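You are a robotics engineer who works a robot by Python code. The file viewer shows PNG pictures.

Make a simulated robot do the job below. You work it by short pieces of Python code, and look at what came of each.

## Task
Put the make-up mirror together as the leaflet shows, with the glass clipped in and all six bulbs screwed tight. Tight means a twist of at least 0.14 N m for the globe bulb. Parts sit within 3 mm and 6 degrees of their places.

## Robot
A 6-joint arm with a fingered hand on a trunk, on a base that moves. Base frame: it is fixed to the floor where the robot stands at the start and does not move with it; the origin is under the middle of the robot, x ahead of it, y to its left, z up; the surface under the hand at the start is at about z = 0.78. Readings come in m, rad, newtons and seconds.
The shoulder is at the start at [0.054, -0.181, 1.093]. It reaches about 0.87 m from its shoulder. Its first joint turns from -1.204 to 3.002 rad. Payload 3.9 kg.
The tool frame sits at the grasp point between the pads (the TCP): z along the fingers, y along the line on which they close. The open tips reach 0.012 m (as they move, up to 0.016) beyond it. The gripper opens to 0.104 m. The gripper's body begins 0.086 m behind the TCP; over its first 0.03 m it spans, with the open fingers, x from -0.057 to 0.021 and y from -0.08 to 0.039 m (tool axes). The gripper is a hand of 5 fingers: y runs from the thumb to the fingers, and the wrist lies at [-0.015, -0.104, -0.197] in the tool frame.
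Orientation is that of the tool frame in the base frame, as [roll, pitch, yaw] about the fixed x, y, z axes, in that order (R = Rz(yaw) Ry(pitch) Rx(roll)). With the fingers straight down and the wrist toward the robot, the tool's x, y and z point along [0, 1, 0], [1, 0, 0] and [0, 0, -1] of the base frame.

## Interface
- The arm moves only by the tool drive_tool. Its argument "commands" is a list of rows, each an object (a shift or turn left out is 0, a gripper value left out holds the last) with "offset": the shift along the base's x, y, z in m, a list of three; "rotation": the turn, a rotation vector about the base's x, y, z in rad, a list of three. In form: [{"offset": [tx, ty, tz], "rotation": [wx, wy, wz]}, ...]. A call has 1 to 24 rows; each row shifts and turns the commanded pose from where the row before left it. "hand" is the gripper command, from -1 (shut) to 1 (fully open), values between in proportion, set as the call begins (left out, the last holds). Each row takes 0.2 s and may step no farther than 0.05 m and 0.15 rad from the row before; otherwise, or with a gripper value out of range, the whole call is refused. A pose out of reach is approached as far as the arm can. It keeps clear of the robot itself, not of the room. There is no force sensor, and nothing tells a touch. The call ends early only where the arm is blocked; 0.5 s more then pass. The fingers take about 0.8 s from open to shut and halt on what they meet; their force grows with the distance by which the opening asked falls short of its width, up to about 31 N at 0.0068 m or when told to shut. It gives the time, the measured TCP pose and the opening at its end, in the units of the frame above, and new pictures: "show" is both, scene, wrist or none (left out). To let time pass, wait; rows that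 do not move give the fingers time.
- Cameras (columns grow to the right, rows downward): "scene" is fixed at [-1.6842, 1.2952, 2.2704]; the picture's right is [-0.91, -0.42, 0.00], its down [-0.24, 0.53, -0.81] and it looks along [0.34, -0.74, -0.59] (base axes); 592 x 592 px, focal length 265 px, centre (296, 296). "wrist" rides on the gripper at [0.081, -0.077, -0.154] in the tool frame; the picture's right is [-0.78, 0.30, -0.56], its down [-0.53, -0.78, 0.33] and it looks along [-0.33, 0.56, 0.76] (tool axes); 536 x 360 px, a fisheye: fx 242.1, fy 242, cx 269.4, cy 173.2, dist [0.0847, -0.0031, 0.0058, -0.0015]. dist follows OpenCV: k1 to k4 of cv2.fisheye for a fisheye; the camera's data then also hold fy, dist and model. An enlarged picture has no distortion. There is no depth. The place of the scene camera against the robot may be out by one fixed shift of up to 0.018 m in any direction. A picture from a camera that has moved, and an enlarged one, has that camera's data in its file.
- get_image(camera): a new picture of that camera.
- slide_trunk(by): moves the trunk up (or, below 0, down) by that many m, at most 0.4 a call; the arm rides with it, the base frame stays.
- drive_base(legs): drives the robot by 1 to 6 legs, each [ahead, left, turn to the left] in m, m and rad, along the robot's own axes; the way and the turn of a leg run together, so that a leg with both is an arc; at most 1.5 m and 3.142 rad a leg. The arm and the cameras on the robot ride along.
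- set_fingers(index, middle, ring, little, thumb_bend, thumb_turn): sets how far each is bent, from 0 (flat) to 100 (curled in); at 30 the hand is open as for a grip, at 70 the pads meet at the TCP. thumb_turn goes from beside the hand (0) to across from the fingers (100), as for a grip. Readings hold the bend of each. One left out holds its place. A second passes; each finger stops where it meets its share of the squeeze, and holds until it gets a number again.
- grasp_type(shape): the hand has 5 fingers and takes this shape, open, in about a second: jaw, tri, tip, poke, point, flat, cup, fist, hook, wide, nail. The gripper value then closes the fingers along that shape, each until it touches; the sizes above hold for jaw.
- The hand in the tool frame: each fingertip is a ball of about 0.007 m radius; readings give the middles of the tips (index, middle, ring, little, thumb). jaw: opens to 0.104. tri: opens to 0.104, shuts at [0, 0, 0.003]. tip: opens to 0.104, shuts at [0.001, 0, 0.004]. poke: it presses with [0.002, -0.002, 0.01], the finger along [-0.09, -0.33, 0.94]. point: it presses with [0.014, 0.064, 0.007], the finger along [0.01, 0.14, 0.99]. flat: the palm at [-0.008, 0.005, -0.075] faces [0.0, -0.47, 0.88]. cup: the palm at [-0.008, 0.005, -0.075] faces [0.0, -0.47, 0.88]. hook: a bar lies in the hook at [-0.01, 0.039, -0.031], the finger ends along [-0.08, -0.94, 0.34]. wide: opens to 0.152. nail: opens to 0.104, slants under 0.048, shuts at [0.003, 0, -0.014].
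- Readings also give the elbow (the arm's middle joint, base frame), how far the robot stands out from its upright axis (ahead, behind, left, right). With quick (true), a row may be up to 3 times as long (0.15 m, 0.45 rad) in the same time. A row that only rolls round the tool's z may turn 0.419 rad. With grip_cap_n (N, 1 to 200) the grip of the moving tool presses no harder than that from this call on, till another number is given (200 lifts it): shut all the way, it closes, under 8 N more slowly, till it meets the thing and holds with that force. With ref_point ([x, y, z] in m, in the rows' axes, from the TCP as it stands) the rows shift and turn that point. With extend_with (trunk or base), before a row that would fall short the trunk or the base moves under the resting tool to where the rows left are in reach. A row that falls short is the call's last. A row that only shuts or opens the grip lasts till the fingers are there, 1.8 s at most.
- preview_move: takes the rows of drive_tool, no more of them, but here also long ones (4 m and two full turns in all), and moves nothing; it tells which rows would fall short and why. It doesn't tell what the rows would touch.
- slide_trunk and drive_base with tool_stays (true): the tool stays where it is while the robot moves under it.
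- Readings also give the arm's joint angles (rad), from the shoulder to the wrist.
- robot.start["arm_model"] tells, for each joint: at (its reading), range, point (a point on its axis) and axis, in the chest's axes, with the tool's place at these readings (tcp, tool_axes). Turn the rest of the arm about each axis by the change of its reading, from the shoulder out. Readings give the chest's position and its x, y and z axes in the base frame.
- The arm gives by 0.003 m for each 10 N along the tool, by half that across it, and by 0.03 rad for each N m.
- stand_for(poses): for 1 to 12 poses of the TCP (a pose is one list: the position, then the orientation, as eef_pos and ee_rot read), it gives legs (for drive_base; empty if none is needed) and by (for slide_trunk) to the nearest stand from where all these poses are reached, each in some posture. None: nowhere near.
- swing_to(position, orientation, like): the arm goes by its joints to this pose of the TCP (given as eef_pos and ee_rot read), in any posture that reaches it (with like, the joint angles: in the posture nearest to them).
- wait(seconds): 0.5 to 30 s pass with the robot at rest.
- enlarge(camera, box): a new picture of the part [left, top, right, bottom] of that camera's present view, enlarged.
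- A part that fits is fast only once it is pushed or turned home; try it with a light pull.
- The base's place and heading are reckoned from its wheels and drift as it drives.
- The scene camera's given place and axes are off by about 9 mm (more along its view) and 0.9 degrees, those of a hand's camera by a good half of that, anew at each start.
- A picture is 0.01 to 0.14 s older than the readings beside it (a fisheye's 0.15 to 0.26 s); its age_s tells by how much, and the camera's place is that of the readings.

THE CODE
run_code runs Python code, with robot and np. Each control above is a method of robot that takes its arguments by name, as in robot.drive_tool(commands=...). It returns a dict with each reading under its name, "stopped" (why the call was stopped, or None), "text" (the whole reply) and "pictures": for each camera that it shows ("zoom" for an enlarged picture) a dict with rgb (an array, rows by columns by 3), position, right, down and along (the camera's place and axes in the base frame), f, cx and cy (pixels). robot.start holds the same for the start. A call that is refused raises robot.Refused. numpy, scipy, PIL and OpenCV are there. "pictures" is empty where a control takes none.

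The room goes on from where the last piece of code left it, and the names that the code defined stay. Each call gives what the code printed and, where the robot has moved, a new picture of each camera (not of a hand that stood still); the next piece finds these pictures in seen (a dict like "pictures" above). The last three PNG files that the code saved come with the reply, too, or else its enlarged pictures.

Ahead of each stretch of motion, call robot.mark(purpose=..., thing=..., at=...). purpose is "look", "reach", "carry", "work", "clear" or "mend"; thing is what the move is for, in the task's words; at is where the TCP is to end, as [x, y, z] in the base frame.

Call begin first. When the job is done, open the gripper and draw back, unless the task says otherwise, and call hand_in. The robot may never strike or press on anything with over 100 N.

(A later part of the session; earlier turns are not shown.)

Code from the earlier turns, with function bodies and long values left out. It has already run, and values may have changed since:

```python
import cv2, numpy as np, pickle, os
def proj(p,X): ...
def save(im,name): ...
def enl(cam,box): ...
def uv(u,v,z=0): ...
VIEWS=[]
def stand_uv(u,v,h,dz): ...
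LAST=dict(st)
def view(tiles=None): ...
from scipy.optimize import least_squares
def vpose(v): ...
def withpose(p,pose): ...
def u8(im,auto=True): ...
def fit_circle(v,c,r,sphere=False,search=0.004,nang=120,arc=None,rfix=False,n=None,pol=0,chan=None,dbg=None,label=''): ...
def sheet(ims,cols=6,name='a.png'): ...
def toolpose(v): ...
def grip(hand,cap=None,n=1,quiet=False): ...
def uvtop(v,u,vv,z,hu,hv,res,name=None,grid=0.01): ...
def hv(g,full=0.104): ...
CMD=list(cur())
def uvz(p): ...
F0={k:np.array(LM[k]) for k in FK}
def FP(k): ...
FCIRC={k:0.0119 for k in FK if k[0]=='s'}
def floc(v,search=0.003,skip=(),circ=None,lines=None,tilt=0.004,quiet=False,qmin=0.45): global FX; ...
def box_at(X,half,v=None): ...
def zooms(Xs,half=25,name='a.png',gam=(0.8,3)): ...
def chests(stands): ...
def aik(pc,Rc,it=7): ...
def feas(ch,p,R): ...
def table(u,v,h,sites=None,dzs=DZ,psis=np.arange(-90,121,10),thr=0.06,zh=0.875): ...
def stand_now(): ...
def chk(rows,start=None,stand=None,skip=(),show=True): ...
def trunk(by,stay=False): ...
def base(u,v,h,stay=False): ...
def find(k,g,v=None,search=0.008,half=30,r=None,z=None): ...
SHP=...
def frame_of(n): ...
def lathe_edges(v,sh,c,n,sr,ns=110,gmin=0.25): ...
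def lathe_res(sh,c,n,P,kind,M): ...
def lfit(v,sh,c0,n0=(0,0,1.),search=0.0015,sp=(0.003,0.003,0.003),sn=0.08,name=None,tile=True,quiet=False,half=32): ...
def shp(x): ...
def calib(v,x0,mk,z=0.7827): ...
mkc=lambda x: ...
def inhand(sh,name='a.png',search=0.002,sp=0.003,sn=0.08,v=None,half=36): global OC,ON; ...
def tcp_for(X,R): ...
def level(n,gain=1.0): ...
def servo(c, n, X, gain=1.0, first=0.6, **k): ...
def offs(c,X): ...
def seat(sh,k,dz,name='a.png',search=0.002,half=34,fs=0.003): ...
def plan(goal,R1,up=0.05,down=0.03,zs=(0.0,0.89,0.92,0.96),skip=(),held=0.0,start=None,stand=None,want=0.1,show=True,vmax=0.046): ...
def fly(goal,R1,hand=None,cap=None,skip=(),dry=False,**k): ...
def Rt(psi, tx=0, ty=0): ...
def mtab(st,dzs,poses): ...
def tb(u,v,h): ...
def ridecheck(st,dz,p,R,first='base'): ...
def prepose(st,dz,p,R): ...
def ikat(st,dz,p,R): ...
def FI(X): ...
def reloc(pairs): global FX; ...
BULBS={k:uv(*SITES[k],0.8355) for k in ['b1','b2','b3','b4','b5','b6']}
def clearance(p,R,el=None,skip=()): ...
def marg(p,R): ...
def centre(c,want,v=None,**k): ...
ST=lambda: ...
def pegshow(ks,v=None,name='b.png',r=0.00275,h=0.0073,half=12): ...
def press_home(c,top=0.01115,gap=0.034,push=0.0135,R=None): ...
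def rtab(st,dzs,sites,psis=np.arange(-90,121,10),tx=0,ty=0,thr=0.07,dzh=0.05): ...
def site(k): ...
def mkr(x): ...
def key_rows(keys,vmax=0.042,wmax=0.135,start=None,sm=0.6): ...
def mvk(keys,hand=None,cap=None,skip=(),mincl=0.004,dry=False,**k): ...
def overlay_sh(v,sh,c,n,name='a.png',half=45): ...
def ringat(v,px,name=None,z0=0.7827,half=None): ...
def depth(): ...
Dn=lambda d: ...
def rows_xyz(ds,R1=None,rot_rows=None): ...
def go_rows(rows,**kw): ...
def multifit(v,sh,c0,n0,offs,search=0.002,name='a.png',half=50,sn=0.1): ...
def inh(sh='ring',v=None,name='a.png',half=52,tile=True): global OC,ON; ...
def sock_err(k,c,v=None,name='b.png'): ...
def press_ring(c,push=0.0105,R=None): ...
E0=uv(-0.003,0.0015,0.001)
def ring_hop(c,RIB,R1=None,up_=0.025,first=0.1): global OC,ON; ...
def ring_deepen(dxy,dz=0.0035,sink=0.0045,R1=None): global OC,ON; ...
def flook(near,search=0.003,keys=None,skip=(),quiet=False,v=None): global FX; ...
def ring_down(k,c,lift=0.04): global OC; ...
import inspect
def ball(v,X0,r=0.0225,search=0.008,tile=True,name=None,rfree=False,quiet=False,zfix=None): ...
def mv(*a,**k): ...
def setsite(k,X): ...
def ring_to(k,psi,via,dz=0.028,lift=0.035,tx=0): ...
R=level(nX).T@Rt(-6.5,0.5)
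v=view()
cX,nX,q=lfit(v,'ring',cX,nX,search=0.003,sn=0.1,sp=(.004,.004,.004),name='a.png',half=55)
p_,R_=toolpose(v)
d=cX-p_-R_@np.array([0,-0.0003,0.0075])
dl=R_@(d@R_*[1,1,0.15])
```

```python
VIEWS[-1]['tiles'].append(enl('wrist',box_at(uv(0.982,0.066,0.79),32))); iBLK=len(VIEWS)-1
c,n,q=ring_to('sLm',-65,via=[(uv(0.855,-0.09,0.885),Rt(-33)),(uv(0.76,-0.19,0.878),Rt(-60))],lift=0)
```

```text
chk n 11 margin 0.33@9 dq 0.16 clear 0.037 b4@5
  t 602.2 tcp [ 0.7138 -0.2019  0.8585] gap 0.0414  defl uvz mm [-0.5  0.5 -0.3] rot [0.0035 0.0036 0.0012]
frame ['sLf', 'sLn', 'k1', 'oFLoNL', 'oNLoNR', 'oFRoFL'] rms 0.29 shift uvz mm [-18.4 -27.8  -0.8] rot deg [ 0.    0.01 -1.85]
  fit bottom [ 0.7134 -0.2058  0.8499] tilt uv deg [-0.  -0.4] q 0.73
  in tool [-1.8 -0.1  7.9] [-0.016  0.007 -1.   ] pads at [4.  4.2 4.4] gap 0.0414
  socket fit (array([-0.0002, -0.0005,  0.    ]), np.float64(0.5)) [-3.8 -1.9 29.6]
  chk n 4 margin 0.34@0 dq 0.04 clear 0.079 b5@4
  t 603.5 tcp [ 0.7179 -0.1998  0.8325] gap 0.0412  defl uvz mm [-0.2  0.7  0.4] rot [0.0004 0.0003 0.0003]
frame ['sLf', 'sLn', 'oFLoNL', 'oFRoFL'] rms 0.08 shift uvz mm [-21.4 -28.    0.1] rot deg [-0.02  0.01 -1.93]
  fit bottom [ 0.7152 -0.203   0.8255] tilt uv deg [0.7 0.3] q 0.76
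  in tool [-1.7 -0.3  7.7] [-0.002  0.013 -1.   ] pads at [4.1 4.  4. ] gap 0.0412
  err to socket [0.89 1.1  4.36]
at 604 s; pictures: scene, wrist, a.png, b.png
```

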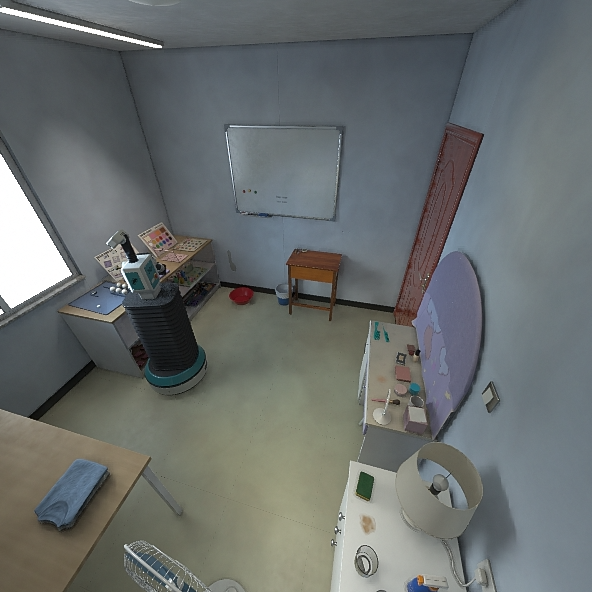

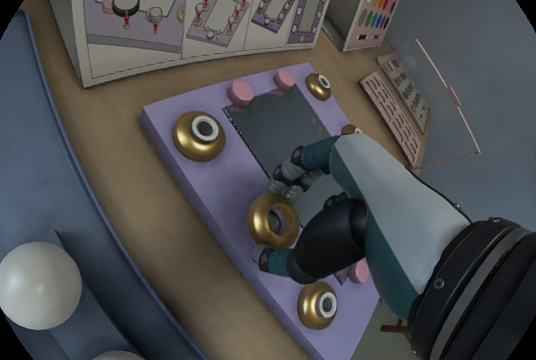

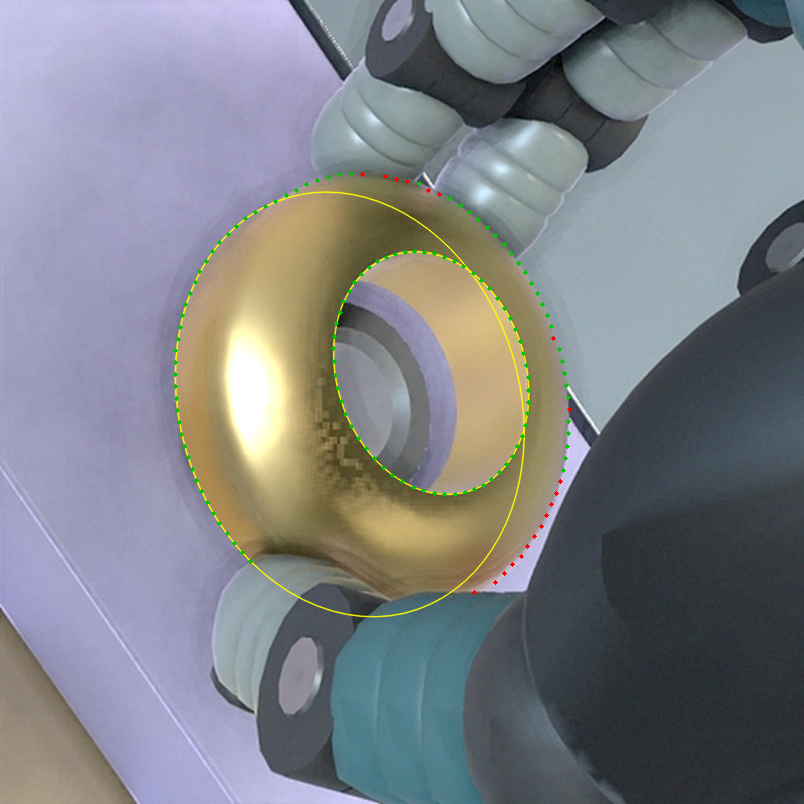

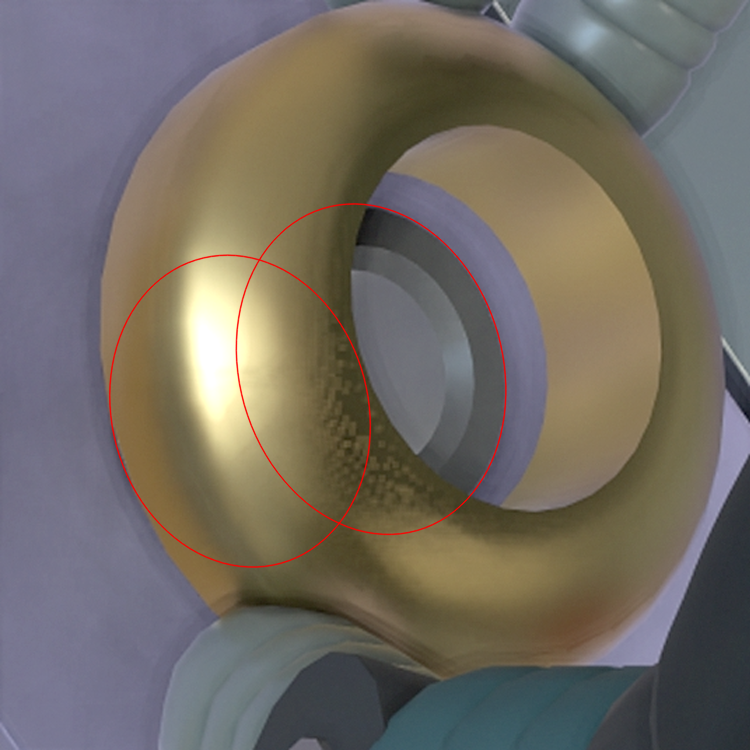

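```python
c,n,q=ring_down('sLm',c)
```

```text
chk n 5 margin 0.38@0 dq 0.01 clear 0.071 b5@5
  t 605.0 tcp [ 0.7167 -0.202   0.8167] gap 0.0414  defl uvz mm [-0.4 -0.5  1.1] rot [ 0.0022 -0.0011 -0.0027]
  fit bottom [ 0.7162 -0.2032  0.8085] tilt uv deg [-0.1  0.6] q 0.75
  in tool [-1.7 -0.4  7.6] [-0.01   0.002 -1.   ] pads at [3.6 4.4 4.2] gap 0.0414
  above the frame 5.0 mm
  chk n 2 margin 0.33@2 dq 0.06 clear 0.071 b5@0
  t 607.1 tcp [ 0.717  -0.2012  0.8554] gap 0.0542  defl uvz mm [-0.2  0.3 -0.2] rot [-0.      0.0012 -0.0027]
frame ['sLm', 'k1', 'oFLoNL'] rms 1.37 shift uvz mm [-23.5 -30.7  -2.5] rot deg [ 0.04  0.15 -2.27]
  fit bottom [ 0.7143 -0.2042  0.8112] tilt uv deg [-0.2 -0.3] q 0.54
  seat: du 1.35 dv 2.64 dz 10.25 mm, tilt 0.4 deg
at 607 s; pictures: scene, wrist, a.png
```

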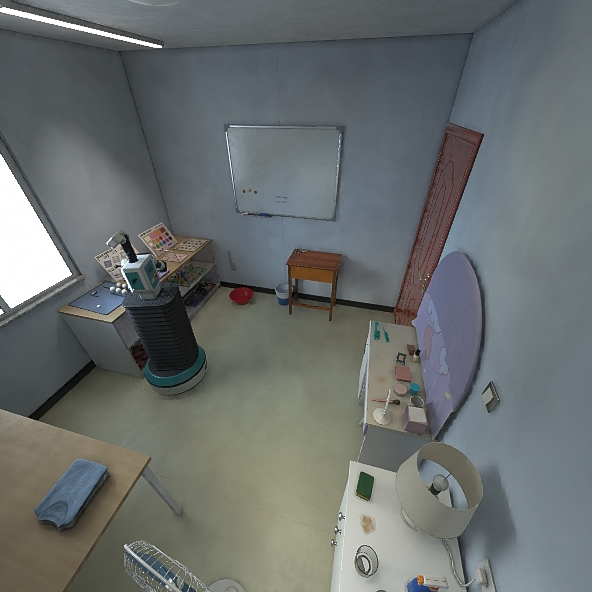

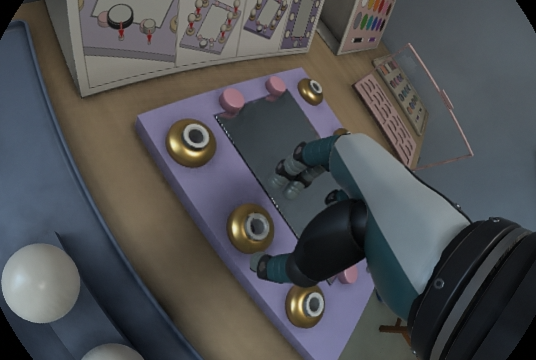

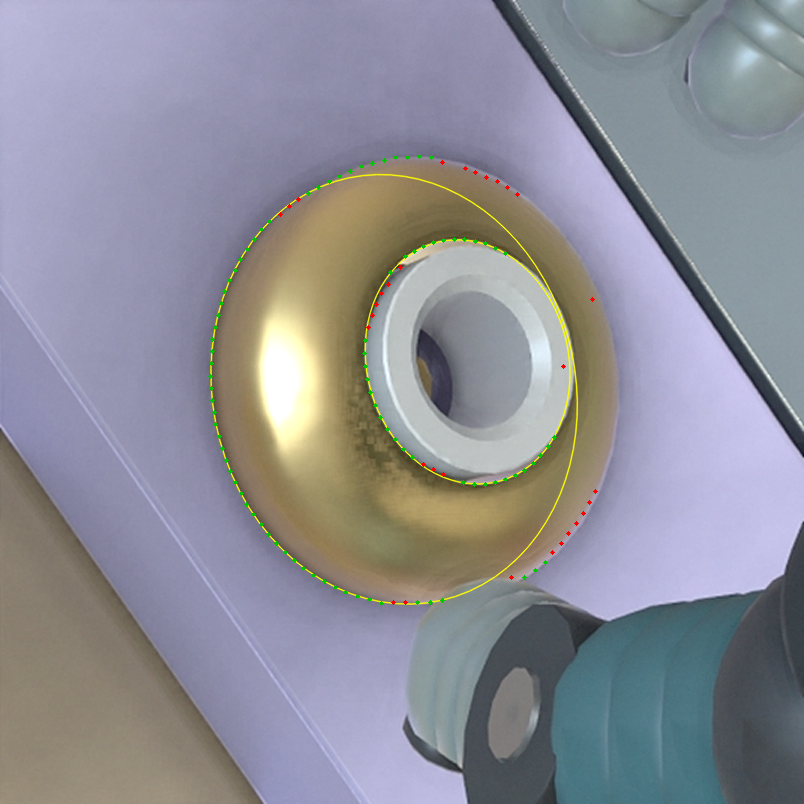

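```python
FX=np.r_[uv(-0.020,-0.028,0)[:2],0,0,0,np.radians(-1.93)]
v=VIEWS[-1]
for i in range(2): flook(FP('sLm'),v=v,search=0.002)
for k in('sLm','sLf','sLn'):
    X=FP(k)-[0,0,0.0177]; c,n,q=lfit(v,'ring',X,search=0.001,name='a.png' if k=='sLm' else None,half=45); print(k,(uvz(c-X)*1000).round(1))
print(FCIRC)
```

```text
frame ['k1'] rms 0.00 shift uvz mm [-21.4 -27.5   0. ] rot deg [ 0.    0.   -1.96]
frame ['k1', 'oFLoNL'] rms 0.11 shift uvz mm [-24.9 -31.5  -3.2] rot deg [ 0.03 -0.06 -2.04]
  fit bottom [ 0.7131 -0.2037  0.807 ] tilt uv deg [-1.2 -7.1] q 0.21
sLm [2.  3.9 6.7]
  fit bottom [ 0.8092 -0.2123  0.7989] tilt uv deg [1.5 1.2] q 0.16
sLf [ 0.6 -1.1 -1.5]
  fit bottom [ 0.6139 -0.2039  0.8008] tilt uv deg [-0.9  4.7] q 0.18
sLn [ 0.3 -0.   0.6]
{'sLf': 0.0119, 'sLm': 0.0119, 'sLn': 0.0119, 'sRf': 0.0119, 'sRm': 0.0119, 'sRn': 0.0119, 'k1': 0.0047}
at 607 s; pictures: a.png
```

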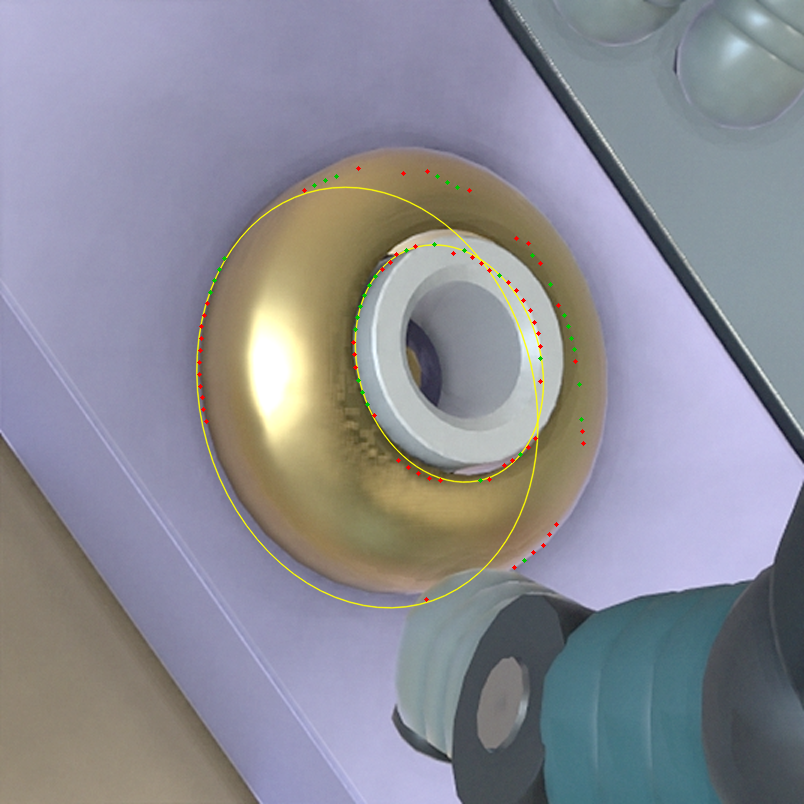

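```python
FX=np.r_[uv(-0.020,-0.028,0)[:2],0,0,0,np.radians(-1.93)]
def fshow(v,ks,name='a.png',half=32):
    ims=[]; A=np.linspace(0,2*np.pi,100); D=np.c_[np.cos(A),np.sin(A),0*A]
    for k in ks:
        z=withpose(enl('wrist',box_at(FP(k),half,v)),vpose(v)); im=u8(z['rgb'].astype(float)**0.7*5.5)
        cv2.polylines(im,[np.round((proj(z,FP(k)+D*FCIRC.get(k,0.003))-0.5)*16).astype(np.int32)],False,(255,0,0),1,cv2.LINE_AA,4); ims.append(im)
    sheet(ims,cols=min(3,len(ims)),name=name)
fshow(v,['sLf','sLm','sLn','sRf','oFL'])
print(v['r']['time'],v['cam'].get('age_s'),uvz(np.array(v['r']['eef_pos'])),uvz(CMD[0]))
```

```text
607.1 0.192 [ 0.717  -0.2012  0.8554] [ 0.7172 -0.2015  0.8556]
at 607 s; pictures: a.png
```

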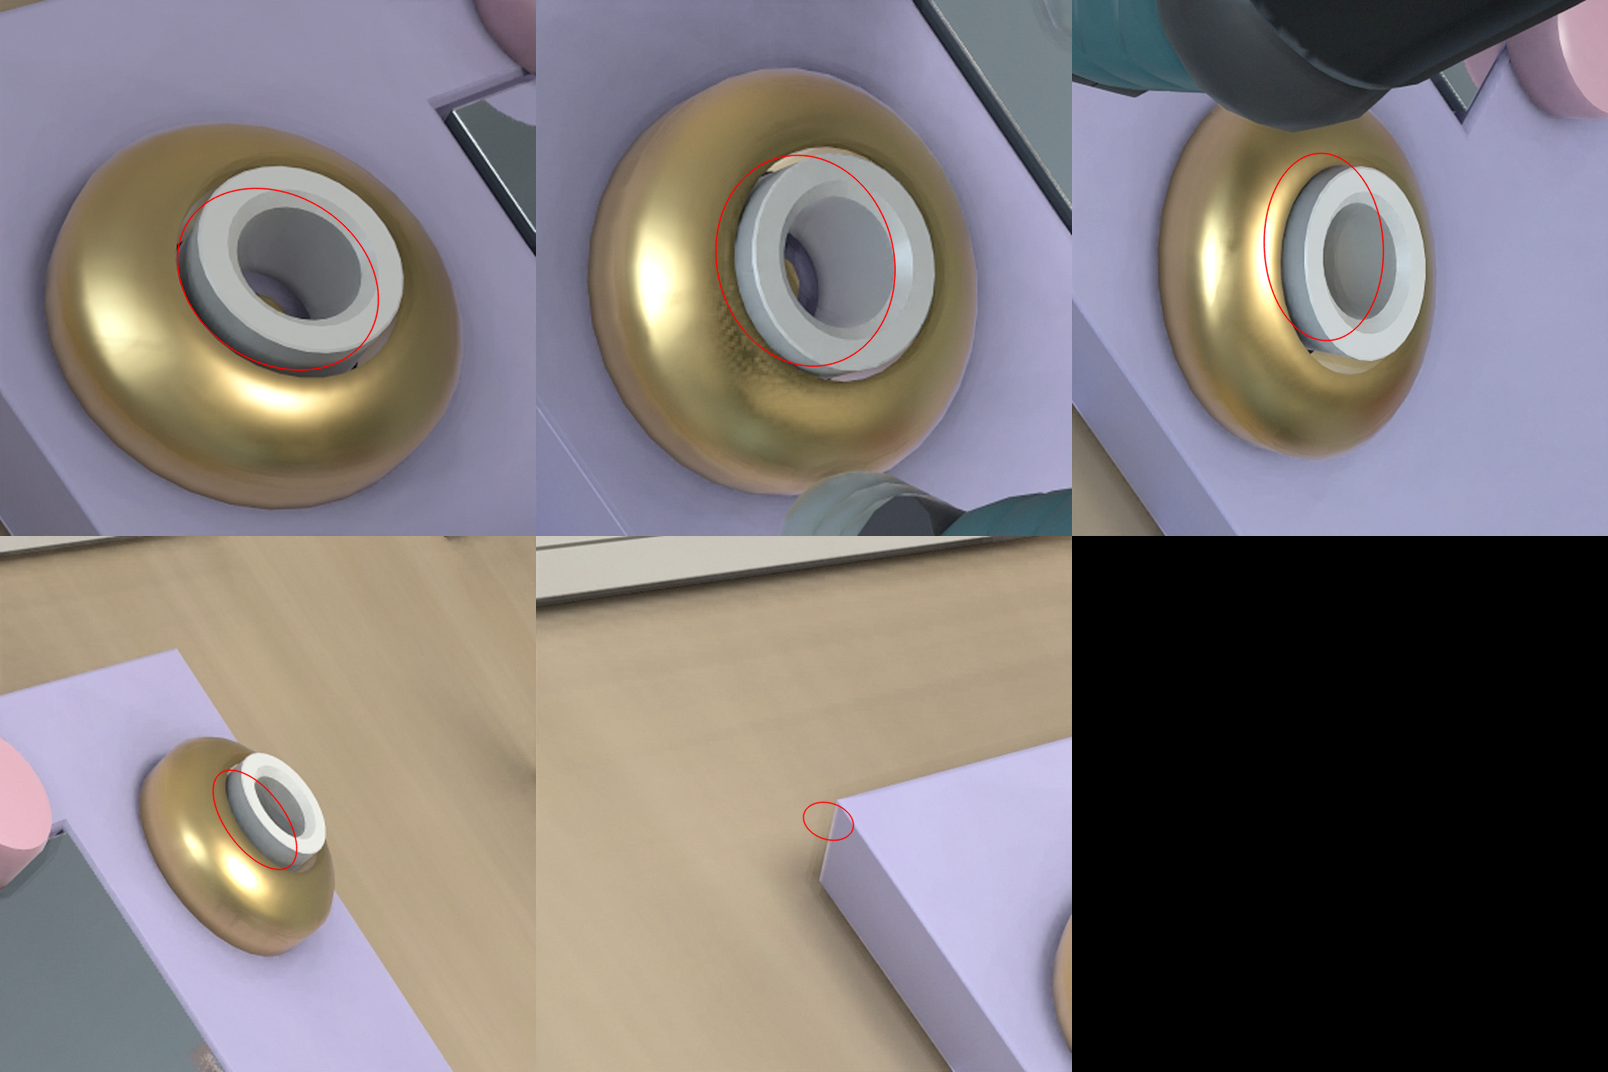

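```python
v=view(); print(v['cam'].get('age_s'),np.abs(v['cam']['rgb'].astype(int)-VIEWS[-2]['cam']['rgb'].astype(int)).mean(), v['cam']['position']-VIEWS[-2]['cam']['position'])
fshow(v,['sLf','sLm','sLn'])
print(LAST['text'] if 'text' in LAST else LAST.keys())
```

```text
0.192 4.909748134328358 [0. 0. 0.]
time: 607.1
eef_pos: [0.742, -0.0633, 0.8554]
ee_rot: [3.128, 0.014, 0.622]
finger_gap: 0.0542
shape: tri
bend: [49.0, 50.0, 95.0, 96.0, 49.0, 100.0]
fingertips: [[0.0095, 0.034, 0.004], [-0.0088, 0.0344, 0.0038], [-0.0238, -0.0066, -0.056], [-0.0363, -0.0077, -0.0616], [-0.0008, -0.0352, 0.0034]]
joint angles: [-0.042, 0.866, 0.0, 1.806, 0.199, -1.674, 1.567]
elbow: [0.3892, -0.1148, 1.0141]
joints allow a turn about the tool's z of: [0.524, -0.349]
trunk travel left (down, up): [-0.334, 0.124]
robot x, y, heading: [0.1494, 0.2435, 0.508]
stands out: [0.397, 0.318, 0.284, 0.627]
chest position: [0.1352, 0.2331, 1.2315]
chest axes: [[0.8738, 0.4845, -0.0408], [-0.4848, 0.8746, 0.0039], [0.0375, 0.0164, 0.9992]]
at 607 s; pictures: a.png
```

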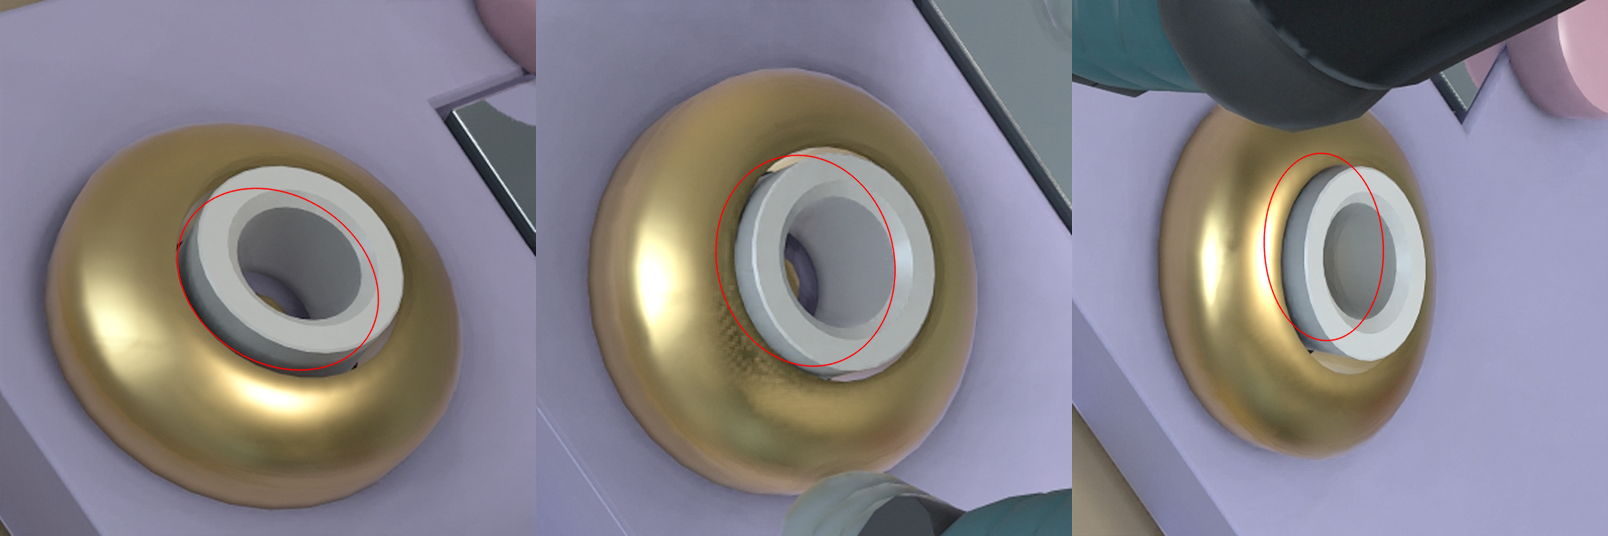

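```python
src=inspect.getsource(floc); exec(src.replace("x[2]/0.002","(x[2]-FX[2])/0.004"))
FX=np.r_[uv(-0.020,-0.028,0)[:2],0.008,0,0,np.radians(-1.93)]
for i in range(2): flook(FP('sLm'),v=v,search=0.002)
for k in('sLm','sLf','sLn'):
    X=FP(k)-[0,0,0.0177]; c,n,q=lfit(v,'ring',X,search=0.001,name='a.png' if k=='sLm' else None,half=45); print(k,(uvz(c-X)*1000).round(1))
FX=np.r_[uv(-0.020,-0.028,0)[:2],0,0,0,np.radians(-1.93)]; exec(src)
```

```text
frame ['sLf', 'sLm', 'sLn', 'oFLoNL', 'oNLoNR', 'oFRoFL'] rms 0.10 shift uvz mm [-21.3 -27.2   7.8] rot deg [-0.01  0.04 -1.95]
frame ['sLf', 'sLm', 'sLn', 'oFLoNL', 'oFRoFL'] rms 0.10 shift uvz mm [-21.3 -27.2   7.8] rot deg [-0.01  0.03 -1.95]
  fit bottom [ 0.7143 -0.2041  0.8116] tilt uv deg [-0.1 -0.2] q 0.65
sLm [-0.2 -0.8  0.5]
  fit bottom [ 0.8119 -0.2062  0.8113] tilt uv deg [ 0.1 -0.1] q 0.69
sLf [-0.3  0.5  0.2]
  fit bottom [ 0.6164 -0.199   0.8114] tilt uv deg [0.2 0.1] q 0.69
sLn [-0.6  0.7  0.2]
at 607 s; pictures: a.png
```

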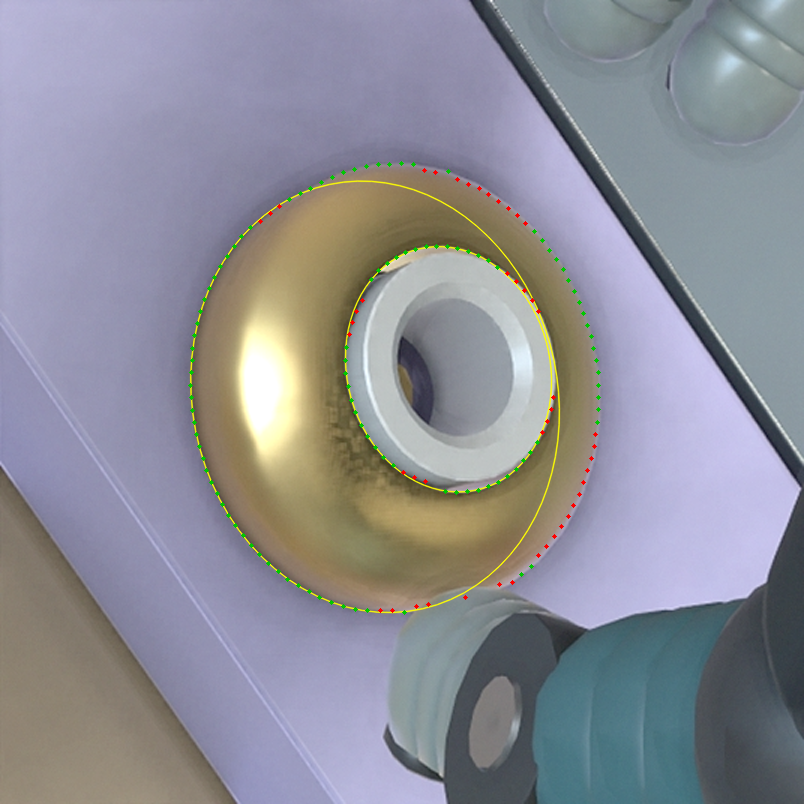

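```python
import itertools,time
t0=time.time()
GS=np.array([s for s in itertools.product([0.1,0.15,0.2],np.arange(-0.7,0.41,0.05),np.arange(-15,91,15),[0.05,0.1,0.15,0.2,0.245])])
CH=chests(np.array([stand_uv(*s) for s in GS])); PS=np.arange(-180,181,10); SK=['sLf','sLm','sLn','sRf','sRm','sRn']
def longest(M,Q,thr=0.1):
    # M: psi x stands
    run=np.zeros(M.shape[1],int); best=run.copy(); end=run.copy()
    for i in range(len(M)):
        ok=M[i]>thr; cont=ok&(i>0)&(np.abs(Q[i]-Q[i-1]).max(1)<0.6)
        run=np.where(ok,np.where(cont,run+1,1),0); up=run>best; best=np.where(up,run,best); end=np.where(up,i,end)
    return best,end
RES={}
for tx in(0,-15,-28):
    for k in SK:
        X=F0[k]*[1,1,0]+[0,0,0.852]; o=[feas(CH,X,Rt(p,tx)) for p in PS]; M=np.array([a for a,b in o]); Q=np.array([b for a,b in o]); RES[tx,k]=longest(M,Q)
    L=np.array([RES[tx,k][0] for k in SK]); sc=L.min(0)+0.1*L.mean(0)
    print('tx',tx,'best per socket',(L.max(1)-1)*10)
    for j in np.argsort(-sc)[:6]: print('  ',GS[j].round(2),[(int(PS[RES[tx,k][1][j]]),int(PS[RES[tx,k][1][j]]-(RES[tx,k][0][j]-1)*10)) for k in SK])
print(time.time()-t0)
```

```text
tx 0 best per socket [250 260 260 240 260 270]
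   [ 0.15 -0.3  45.    0.24] [(80, -40), (140, -80), (150, 50), (90, -90), (150, -80), (50, -60)]
   [ 0.15 -0.1  30.    0.24] [(70, -60), (130, -120), (130, 0), (40, -80), (100, -130), (10, -90)]
   [ 0.15 -0.15 30.    0.24] [(70, -50), (130, -100), (130, 30), (50, -80), (110, -140), (20, -90)]
   [ 0.15 -0.4  60.    0.24] [(90, -30), (140, -70), (160, 30), (110, -100), (40, -60), (50, -50)]
   [ 0.2  -0.55 75.    0.24] [(90, -10), (140, -40), (180, -70), (50, -70), (60, -40), (80, -30)]
   [ 0.2  -0.45 60.    0.24] [(100, -30), (150, -60), (160, 70), (150, -80), (170, -50), (180, -20)]
tx -15 best per socket [320 320 330 320 320 330]
   [ 0.2  -0.45 60.    0.24] [(90, -30), (180, -110), (170, 50), (180, -100), (180, -60), (180, -50)]
   [ 0.2  -0.4  60.    0.24] [(120, -70), (180, -80), (160, 40), (180, -110), (180, -80), (90, -60)]
   [ 0.15 -0.15 30.    0.24] [(60, -50), (180, -140), (130, 10), (50, -80), (170, -130), (170, -100)]
   [ 0.15 -0.1  30.    0.24] [(60, -70), (160, -120), (130, -80), (30, -80), (170, -150), (30, -130)]
   [ 0.15 -0.25 45.    0.24] [(80, -60), (170, -100), (140, -10), (110, -130), (180, -110), (10, -100)]
   [ 0.2  -0.25 45.    0.24] [(150, -120), (150, -80), (140, 40), (180, -130), (180, -110), (0, -100)]
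tx -28 best per socket [330 330 330 330 330 330]
   [ 0.2  -0.4  60.    0.24] [(180, -110), (180, -100), (170, -60), (180, -100), (180, -80), (180, -80)]
   [ 0.2  -0.45 60.    0.2 ] [(50, -110), (180, -70), (140, -30), (180, -100), (180, -80), (180, -80)]
   [ 0.2  -0.1  30.    0.24] [(180, -140), (160, -110), (120, -80), (170, -150), (180, -130), (180, 40)]
   [ 0.2  -0.25 45.    0.24] [(180, -120), (180, -100), (140, -30), (180, -120), (180, -100), (180, 50)]
   [ 0.2  -0.5  75.    0.24] [(20, -110), (180, -90), (180, -70), (180, -80), (180, 50), (180, -60)]
   [ 0.15 -0.15 30.    0.2 ] [(-10, -140), (140, -90), (90, -40), (10, -150), (180, -130), (180, -110)]
24.896961212158203
at 607 s; pictures: none, as the robot has not moved
```

```python
t0=time.time()
GS=np.array([s for s in itertools.product([0.14,0.17,0.2],np.arange(-0.45,0.051,0.025),np.arange(10,71,5),[0.2,0.245])])
CH=chests(np.array([stand_uv(*s) for s in GS])); PS=np.arange(-180,181,10)
def sweep(X,tx,ty=0):
    o=[feas(CH,X,Rt(p,tx,ty)) for p in PS]; return np.array([a for a,b in o]),np.array([b for a,b in o])
RES={}
for tx in(0,-12,-22):
    for k in SK: RES[tx,k]=longest(*sweep(F0[k]*[1,1,0]+[0,0,0.852],tx))
    for k in BULBS:
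        M=np.minimum(sweep(BULBS[k],tx)[0],sweep(BULBS[k]+[0,0,0.06],tx)[0]); RES[tx,k]=M
for k in('k1','k2'): RES[k]=np.minimum(sweep(F0[k]*[1,1,0]+[0,0,0.815],0)[0],sweep(F0[k]*[1,1,0]+[0,0,0.855],0)[0])
RES['sil']=np.minimum(sweep(FI(site('sil')),0)[0],sweep(FI(site('sil'))+[0,0,0.05],0)[0])
def rng(m,thr=0.1):
    i=np.where(m>thr)[0]; 
    if not len(i): return '-'
    g=np.split(i,np.where(np.diff(i)>1)[0]+1); return ','.join('%d..%d'%(PS[a[0]],PS[a[-1]]) for a in g)
for tx in(0,-12,-22):
    L=(np.array([RES[tx,k][0] for k in SK])-1)*10.; cost=(900/np.maximum(L,5)).sum(0)
    okb=np.all([((RES[tx,k]>0.1)&np.isin(PS,[30,40,50,60,120,130,140,-30,-40,-50,-60])[:,None]).any(0) for k in BULBS],0); okk=(RES['k1']>0.1).any(0)&(RES['k2']>0.1).any(0)
    cost=cost+100*~okb+10*~okk
    print('tx',tx)
    for j in np.argsort(cost)[:5]:
        print('  ',GS[j].round(3),'cost %.1f'%cost[j],[(int(PS[RES[tx,k][1][j]]),int(PS[RES[tx,k][1][j]]-(RES[tx,k][0][j]-1)*10)) for k in SK])
        print('        ',{k:rng(RES[tx,k][:,j]) for k in BULBS},{k:rng(RES[k][:,j]) for k in('k1','k2','sil')})
print(time.time()-t0)
```

```text
tx 0
   [ 0.17  -0.05  25.     0.245] cost 37.2 [(70, -70), (140, -110), (130, -10), (40, -80), (80, -130), (0, -100)]
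         {'b1': '30..70', 'b2': '60..110', 'b3': '100..130', 'b4': '0..90', 'b5': '40..120', 'b6': '70..120'} {'k1': '-80..30,80..140', 'k2': '-90..0,100..150', 'sil': '-'}
   [ 0.17  -0.025 35.     0.245] cost 38.4 [(80, -90), (140, -90), (150, -70), (40, -90), (-20, -150), (180, 100)]
         {'b1': '-50..100', 'b2': '30..140', 'b3': '60..130', 'b4': '-70..100', 'b5': '-80..-70,-10..130', 'b6': '30..130'} {'k1': '-180..-180,-80..-20,140..180', 'k2': '-180..-160,-110..-60,160..180', 'sil': '-'}
   [ 0.14  -0.125 35.     0.245] cost 38.6 [(70, -60), (130, -110), (140, -10), (50, -80), (100, -140), (-10, -90)]
         {'b1': '0..60', 'b2': '40..100', 'b3': '80..130', 'b4': '-30..80', 'b5': '20..110', 'b6': '60..130'} {'k1': '-70..40,90..160', 'k2': '-70..0,120..160', 'sil': '-'}
   [ 0.2    0.    30.     0.245] cost 38.6 [(90, -100), (130, -90), (140, -80), (40, -100), (-10, -150), (170, 100)]
         {'b1': '10..110', 'b2': '50..130', 'b3': '70..120', 'b4': '-90..120', 'b5': '20..120', 'b6': '40..120'} {'k1': '-80..-20,140..170', 'k2': '-180..-170,-100..-60,150..180', 'sil': '-'}
   [ 0.14  -0.15  35.     0.245] cost 39.0 [(70, -50), (130, -110), (140, 10), (50, -80), (110, -120), (10, -80)]
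         {'b1': '20..50', 'b2': '50..90', 'b3': '80..120', 'b4': '-20..70', 'b5': '30..110', 'b6': '60..130'} {'k1': '-70..150', 'k2': '-70..20,110..160', 'sil': '-'}
tx -12
   [ 0.17  -0.05  30.     0.245] cost 33.9 [(90, -90), (140, -100), (140, -80), (40, -90), (160, -150), (-50, -130)]
         {'b1': '-30..80', 'b2': '40..140', 'b3': '100..120', 'b4': '-70..100', 'b5': '-80..-80,0..130', 'b6': '60..110'} {'k1': '-80..10,110..160', 'k2': '-80..-20,130..170', 'sil': '-'}
   [ 0.17  -0.125 35.     0.245] cost 35.0 [(100, -90), (150, -90), (140, -20), (70, -110), (170, -130), (-40, -110)]
         {'b1': '0..60', 'b2': '50..120', 'b3': '120..140', 'b4': '-50..90', 'b5': '-90..-80,20..140', 'b6': '80..120'} {'k1': '-70..40,110..160', 'k2': '-70..0,130..170', 'sil': '-'}
   [ 0.14  -0.075 35.     0.245] cost 37.3 [(70, -80), (160, -100), (150, -80), (30, -80), (160, -150), (180, 110)]
         {'b1': '-10..50', 'b2': '-70..120', 'b3': '60..140', 'b4': '-50..80', 'b5': '-90..150', 'b6': '30..120'} {'k1': '-70..10,110..160', 'k2': '-80..-20,130..170', 'sil': '-'}
   [ 0.17  -0.025 30.     0.245] cost 37.5 [(80, -100), (140, -100), (140, -80), (20, -80), (160, -160), (180, 110)]
         {'b1': '-50..80', 'b2': '-100..-100,30..150', 'b3': '90..120', 'b4': '-80..100', 'b5': '-80..120', 'b6': '40..110'} {'k1': '-80..0,120..160', 'k2': '-90..-40,130..170', 'sil': '-'}
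   [ 0.2   -0.225 45.     0.245] cost 37.9 [(150, -120), (150, -70), (140, 30), (180, -140), (0, -110), (-20, -100)]
         {'b1': '10..60', 'b2': '50..120', 'b3': '120..160', 'b4': '-50..110', 'b5': '-80..-80,30..150', 'b6': '100..130'} {'k1': '10..170', 'k2': '-180..-180,-40..20,150..180', 'sil': '-'}
tx -22
   [ 0.2   -0.425 65.     0.245] cost 121.5 [(130, -110), (180, -90), (170, -50), (180, -100), (180, -80), (180, -70)]
         {'b1': '-', 'b2': '-', 'b3': '-', 'b4': '-', 'b5': '-', 'b6': '-60..130'} {'k1': '-180..-180,50..180', 'k2': '-180..-170,30..180', 'sil': '-'}
   [ 0.2   -0.4   60.     0.245] cost 122.0 [(130, -110), (180, -90), (160, -20), (180, -110), (180, -90), (180, -80)]
         {'b1': '-', 'b2': '-', 'b3': '-', 'b4': '-', 'b5': '-', 'b6': '-70..140'} {'k1': '50..170', 'k2': '-180..-180,30..180', 'sil': '-'}
   [ 0.17  -0.35  55.     0.245] cost 122.0 [(90, -80), (180, -110), (160, -60), (180, -120), (180, -100), (180, -90)]
         {'b1': '-', 'b2': '-', 'b3': '-', 'b4': '-', 'b5': '10..40', 'b6': '-100..160'} {'k1': '30..170', 'k2': '-180..-180,0..90,110..180', 'sil': '-'}
   [ 0.2   -0.45  65.     0.245] cost 122.9 [(90, -70), (180, -100), (170, -60), (180, -100), (180, -80), (180, -80)]
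         {'b1': '-', 'b2': '-', 'b3': '-', 'b4': '-', 'b5': '-', 'b6': '-10..80'} {'k1': '60..170', 'k2': '-180..-180,40..180', 'sil': '-'}
   [ 0.2   -0.075 25.     0.245] cost 123.2 [(150, -140), (140, -100), (120, -30), (60, -140), (180, -140), (180, -120)]
         {'b1': '-', 'b2': '-', 'b3': '-', 'b4': '-110..110', 'b5': '90..130', 'b6': '-'} {'k1': '-50..50,80..150', 'k2': '-80..0,110..150', 'sil': '-'}
59.05211901664734
at 607 s; pictures: none, as the robot has not moved
```

```python
cB=uv(0.982,0.066,0.7835)
for dz in(0.22,0.245):
  for ps in(60,70,80,90,100): print(dz,ps,ikat(ST(),dz,FP('k1')*[1,1,0]+[0,0,0.812],Rt(ps))[:110],ikat(ST(),dz,FP('k1')*[1,1,0]+[0,0,0.85],Rt(ps))[:12])
for dz in(0.04,0.06,0.08):
  print(dz,[ikat(ST(),dz,cB+[0,0,0.012],Rt(ps))[:12] for ps in(-20,-4.5,10,25)])
print(ikat(ST(),0.06,cB+[0,0,0.012],Rt(-4.5)))
w=VIEWS[iBLK]; uvtop(w,0.985,0.07,0.7985,0.06,0.05,0.00015,name='a.png')
```

```text
0.22 60 ok 1 m 0.18 q [-0.56  1.27  0.    1.02  2.44 -0.99 -1.86] elbow [ 0.331 -0.265  1.219] clear (np.float64(0.204 ok 1 m -0.05
0.22 70 ok 1 m 0.24 q [-0.4   1.21  0.    0.94  2.24 -1.17 -1.93] elbow [ 0.337 -0.256  1.199] clear (np.float64(0.205 ok 1 m 0.05 
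0.22 80 ok 1 m 0.30 q [-0.24  1.15  0.    0.86  2.05 -1.34 -2.03] elbow [ 0.349 -0.244  1.18 ] clear (np.float64(0.204 ok 1 m 0.13 
0.22 90 ok 1 m 0.25 q [-0.08  1.09  0.    0.77  1.86 -1.5  -2.15] elbow [ 0.366 -0.23   1.165] clear (np.float64(0.204 ok 1 m 0.20 
0.22 100 ok 1 m 0.20 q [ 0.07  1.04  0.    0.68  1.66 -1.64 -2.3 ] elbow [ 0.386 -0.215  1.154] clear (np.float64(0.205 ok 1 m 0.26 
0.245 60 ok 1 m 0.30 q [-0.4   1.15  0.    0.92  2.25 -1.06 -1.84] elbow [ 0.329 -0.252  1.209] clear (np.float64(0.204 ok 1 m 0.12 
0.245 70 ok 1 m 0.28 q [-0.24  1.1   0.    0.82  2.08 -1.24 -1.95] elbow [ 0.344 -0.239  1.191] clear (np.float64(0.205 ok 1 m 0.18 
0.245 80 ok 1 m 0.20 q [-0.06  1.05  0.    0.69  1.88 -1.41 -2.09] elbow [ 0.366 -0.223  1.177] clear (np.float64(0.204 ok 1 m 0.25 
0.245 90 ok 1 m 0.07 q [ 0.2   0.98  0.    0.46  1.6  -1.58 -2.31] elbow [ 0.406 -0.198  1.17 ] clear (np.float64(0.204 ok 1 m 0.30 
0.245 100 ok 0 m 0.02 q [ 0.31  0.95  0.    0.38  1.43 -1.66 -2.46] elbow [ 0.425 -0.185  1.17 ] clear (np.float64(0.205 ok 1 m 0.26 
0.04 ['ok 1 m 0.25 ', 'ok 1 m 0.30 ', 'ok 1 m 0.30 ', 'ok 1 m 0.25 ']
0.06 ['ok 1 m 0.18 ', 'ok 1 m 0.23 ', 'ok 1 m 0.24 ', 'ok 1 m 0.16 ']
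0.08 ['ok 1 m 0.08 ', 'ok 1 m 0.15 ', 'ok 1 m 0.14 ', 'ok 0 m -0.05']
ok 1 m 0.23 q [ 1.02  0.21  0.    0.74 -0.04 -1.04  0.28] elbow [0.567 0.073 0.982] clear (np.float64(0.05048125299651733), 'sill')
at 607 s; pictures: a.png
```

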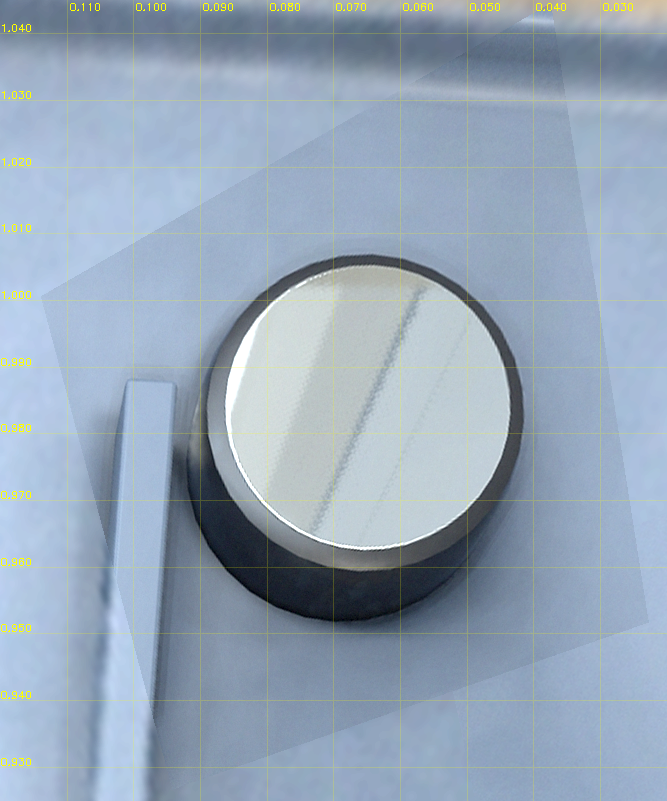

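```python
cB=uv(0.9835,0.0648,0.7835); G=cB+E0+[0,0,0.036]; R=Rt(-2,0.5)
p,Rp=prepose(ST(),0.06,G,R); print(uvz(p))
robot.mark(purpose='reach',thing='magnifier',at=[float(x) for x in cB+[0,0,0.012]])
mvk([(uv(0.77,-0.185,0.885),Rt(-56)),(uv(0.87,-0.06,0.895),Rt(-26)),(p,Rp)],hand=hv(0.056),cap=10)
trunk(0.06-stand_now()[3])
v=view(); v['tiles'].append(enl('wrist',box_at(cB+[0,0,0.008],45,v))); save(u8(v['tiles'][-1]['rgb'].astype(float)**0.7*5.5),'a.png'); iBLK2=len(VIEWS)-1
```

```text
trunk-way margins [0.17, 0.2, 0.22, 0.25, 0.27, 0.3] clear (np.float64(0.027038139387958984), 'sill')
[0.9805 0.0663 0.8905]
  chk n 11 margin 0.17@11 dq 0.24 clear 0.027 sill@11
  t 610.5 tcp [0.9802 0.0664 0.8926] gap 0.0556  defl uvz mm [-0.3  0.1  2.1] rot [ 0.0042  0.005  -0.0094]
  trunk 0.06 tcp [0.9804 0.0653 0.8231] None
at 612 s; pictures: scene, wrist, a.png
```

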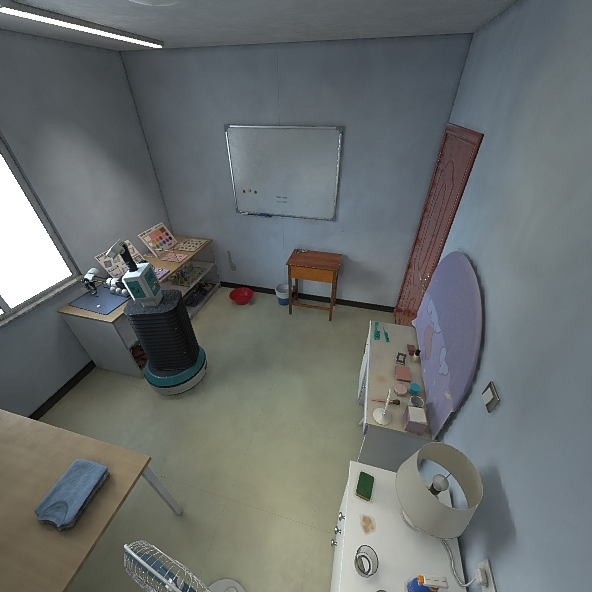

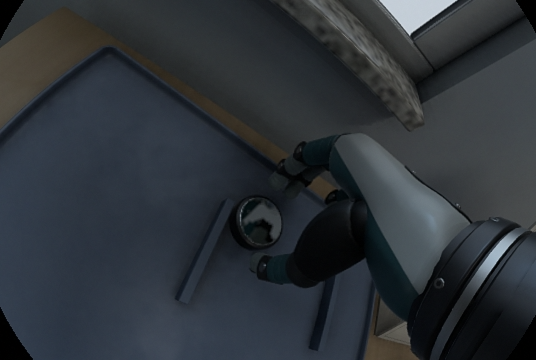

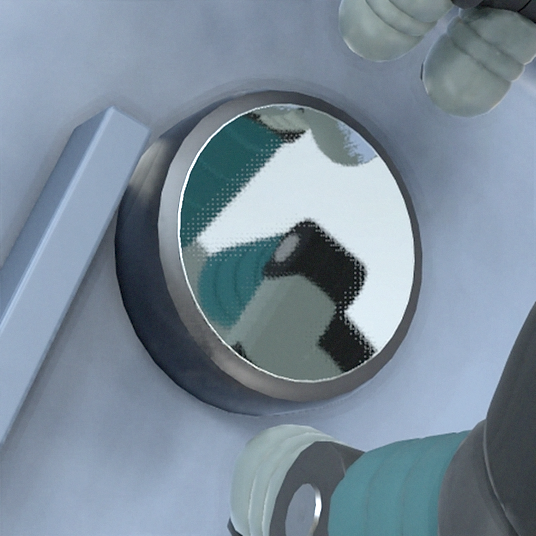

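```python
def mkblk(a): return dict(prof=[(a[0],0),(a[0],a[1]),(a[2],a[3])],top=(a[2],a[3]),col=None,thr=0,full=True)
a=np.array([0.0238,0.012,0.0212,0.0148]); vs=[VIEWS[iBLK],VIEWS[iBLK2]]; n=np.array([0,0,1.])
cs=[]
for w in vs:
    f=fit_circle(w,cB+[0,0,0.0148],0.0212,search=0.004); print(uvz(f['c']),f['r'],f['q']); cs.append(f['c']-[0,0,0.0148])
for it,sr in enumerate((0.0012,0.0006,0.0004)):
    ED=[lathe_edges(w,mkblk(a),c,n,sr) for w,c in zip(vs,cs)]
    def f(x):
        o=[lathe_res(mkblk(x[:4]),x[4+3*i:7+3*i],n,vpose(w)[0],e[0],e[1])/0.00006 for i,(w,e) in enumerate(zip(vs,ED))]
        return np.r_[np.concatenate(o),(x[6]-0.783)/0.001,(x[9]-0.783)/0.001,(x[4:7]-x[7:10])/0.002,(x[:4]-a)/0.003]
    s=least_squares(f,np.r_[a,cs[0],cs[1]],loss='cauchy',f_scale=3 if it==0 else 1.5,x_scale=0.001); a=s.x[:4]; cs=[s.x[4:7],s.x[7:10]]
    print((a*1000).round(2),uvz(cs[0]),uvz(cs[1]),np.mean(np.abs(s.fun)<2),[len(e[0]) for e in ED])
SHP['blk']=mkblk(a); cB,n,q=lfit(v,'blk',cs[1],search=0.001,sn=0.02,name='a.png',half=45,tile=False)
```

```text
[0.9841 0.0648 0.7983] 0.021362097797321983 1.0
[0.9857 0.0637 0.7983] 0.021611238322805 0.6666666666666666
[24.32  7.29 21.09 14.31] [0.9822 0.0656 0.7868] [0.9836 0.066  0.7884] 0.6893939393939394 [136, 119]
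[0.21 0.06 0.18 0.13] [0.8344 0.1309 1.0252] [0.9045 0.1541 0.9773] 0.966789667896679 [132, 130]
[-0.07  0.06  0.    0.1 ] [0.8331 0.1315 1.0272] [0.9038 0.1548 0.9788] 0.9657534246575342 [65, 72]
  fit bottom [0.9038 0.1548 0.9788] tilt uv deg [ 0. -0.] q 0.16
at 612 s; pictures: a.png
```

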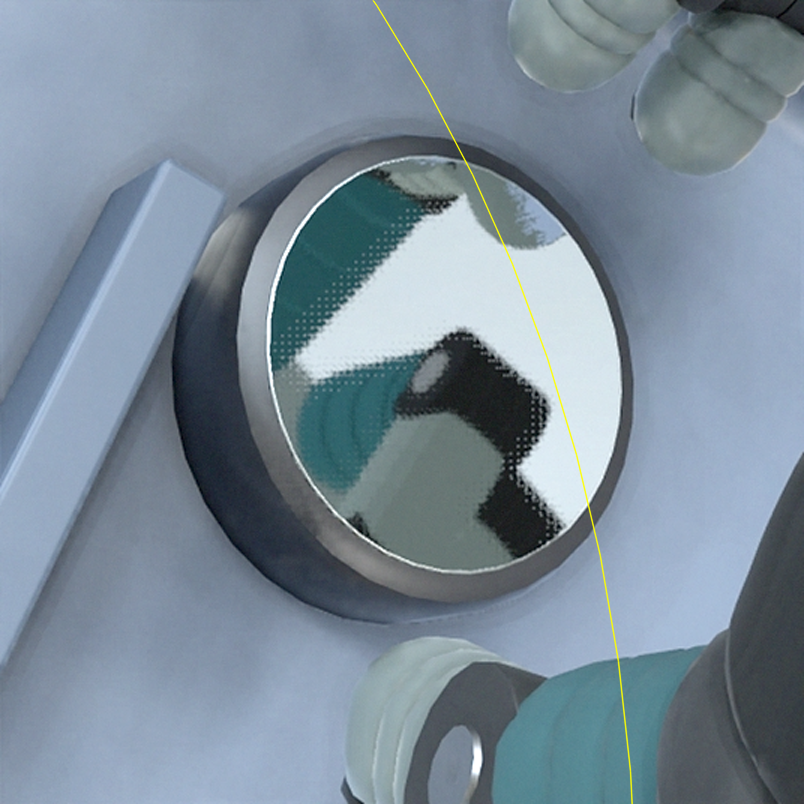

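```python
a=np.array([0.0238,0.0118,0.0214,0.0152]); cs=[uv(0.9841,0.0648,0.783),uv(0.9857,0.0637,0.783)]
for it,sr in enumerate((0.0012,0.0006,0.0004,0.0004)):
    ED=[lathe_edges(w,mkblk(a),c,n,sr) for w,c in zip(vs,cs)]
    def f(x): return np.concatenate([lathe_res(mkblk(x[:4]),np.r_[x[4+2*i:6+2*i],0.783],n,vpose(w)[0],e[0],e[1])/0.00006 for i,(w,e) in enumerate(zip(vs,ED))])
    s=least_squares(f,np.r_[a,cs[0][:2],cs[1][:2]],loss='cauchy',f_scale=3 if it==0 else 1.5,x_scale=0.001); a=s.x[:4]; cs=[np.r_[s.x[4:6],0.783],np.r_[s.x[6:8],0.783]]
    print((a*1000).round(2),uvz(cs[0]),uvz(cs[1]),np.mean(np.abs(s.fun)<2),[len(e[0]) for e in ED])
SHP['blk']=mkblk(a); cB,n,q=lfit(v,'blk',cs[1],search=0.001,sn=0.02,name='a.png',half=45,tile=False)
for w,c in zip(vs,cs):
    dbg=[]; f=fit_circle(w,c+[0,0,a[1]],a[0],search=0.0008,dbg=dbg); print(uvz(f['c']-c),f['r'],f['q'])
```

```text
[24.74  6.58 21.51 14.49] [0.9846 0.0646 0.783 ] [0.9861 0.0632 0.783 ] 0.5256410256410257 [133, 101]
[24.92  5.99 21.49 14.25] [0.9848 0.0645 0.783 ] [0.9864 0.0631 0.783 ] 0.5731225296442688 [133, 120]
[24.97  5.44 21.48 14.15] [0.9849 0.0645 0.783 ] [0.9863 0.0629 0.783 ] 0.670995670995671 [135, 96]
[25.    4.89 21.48 14.08] [0.9849 0.0645 0.783 ] [0.9862 0.0628 0.783 ] 0.7194570135746606 [132, 89]
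  fit bottom [0.9844 0.0653 0.7869] tilt uv deg [-0.3 -0.3] q 0.71
[-0.0003  0.0004  0.0049] 0.02604506430644321 0.375
[-0.0002 -0.0009  0.0049] 0.024537764826409562 0.35
at 612 s; pictures: a.png
```

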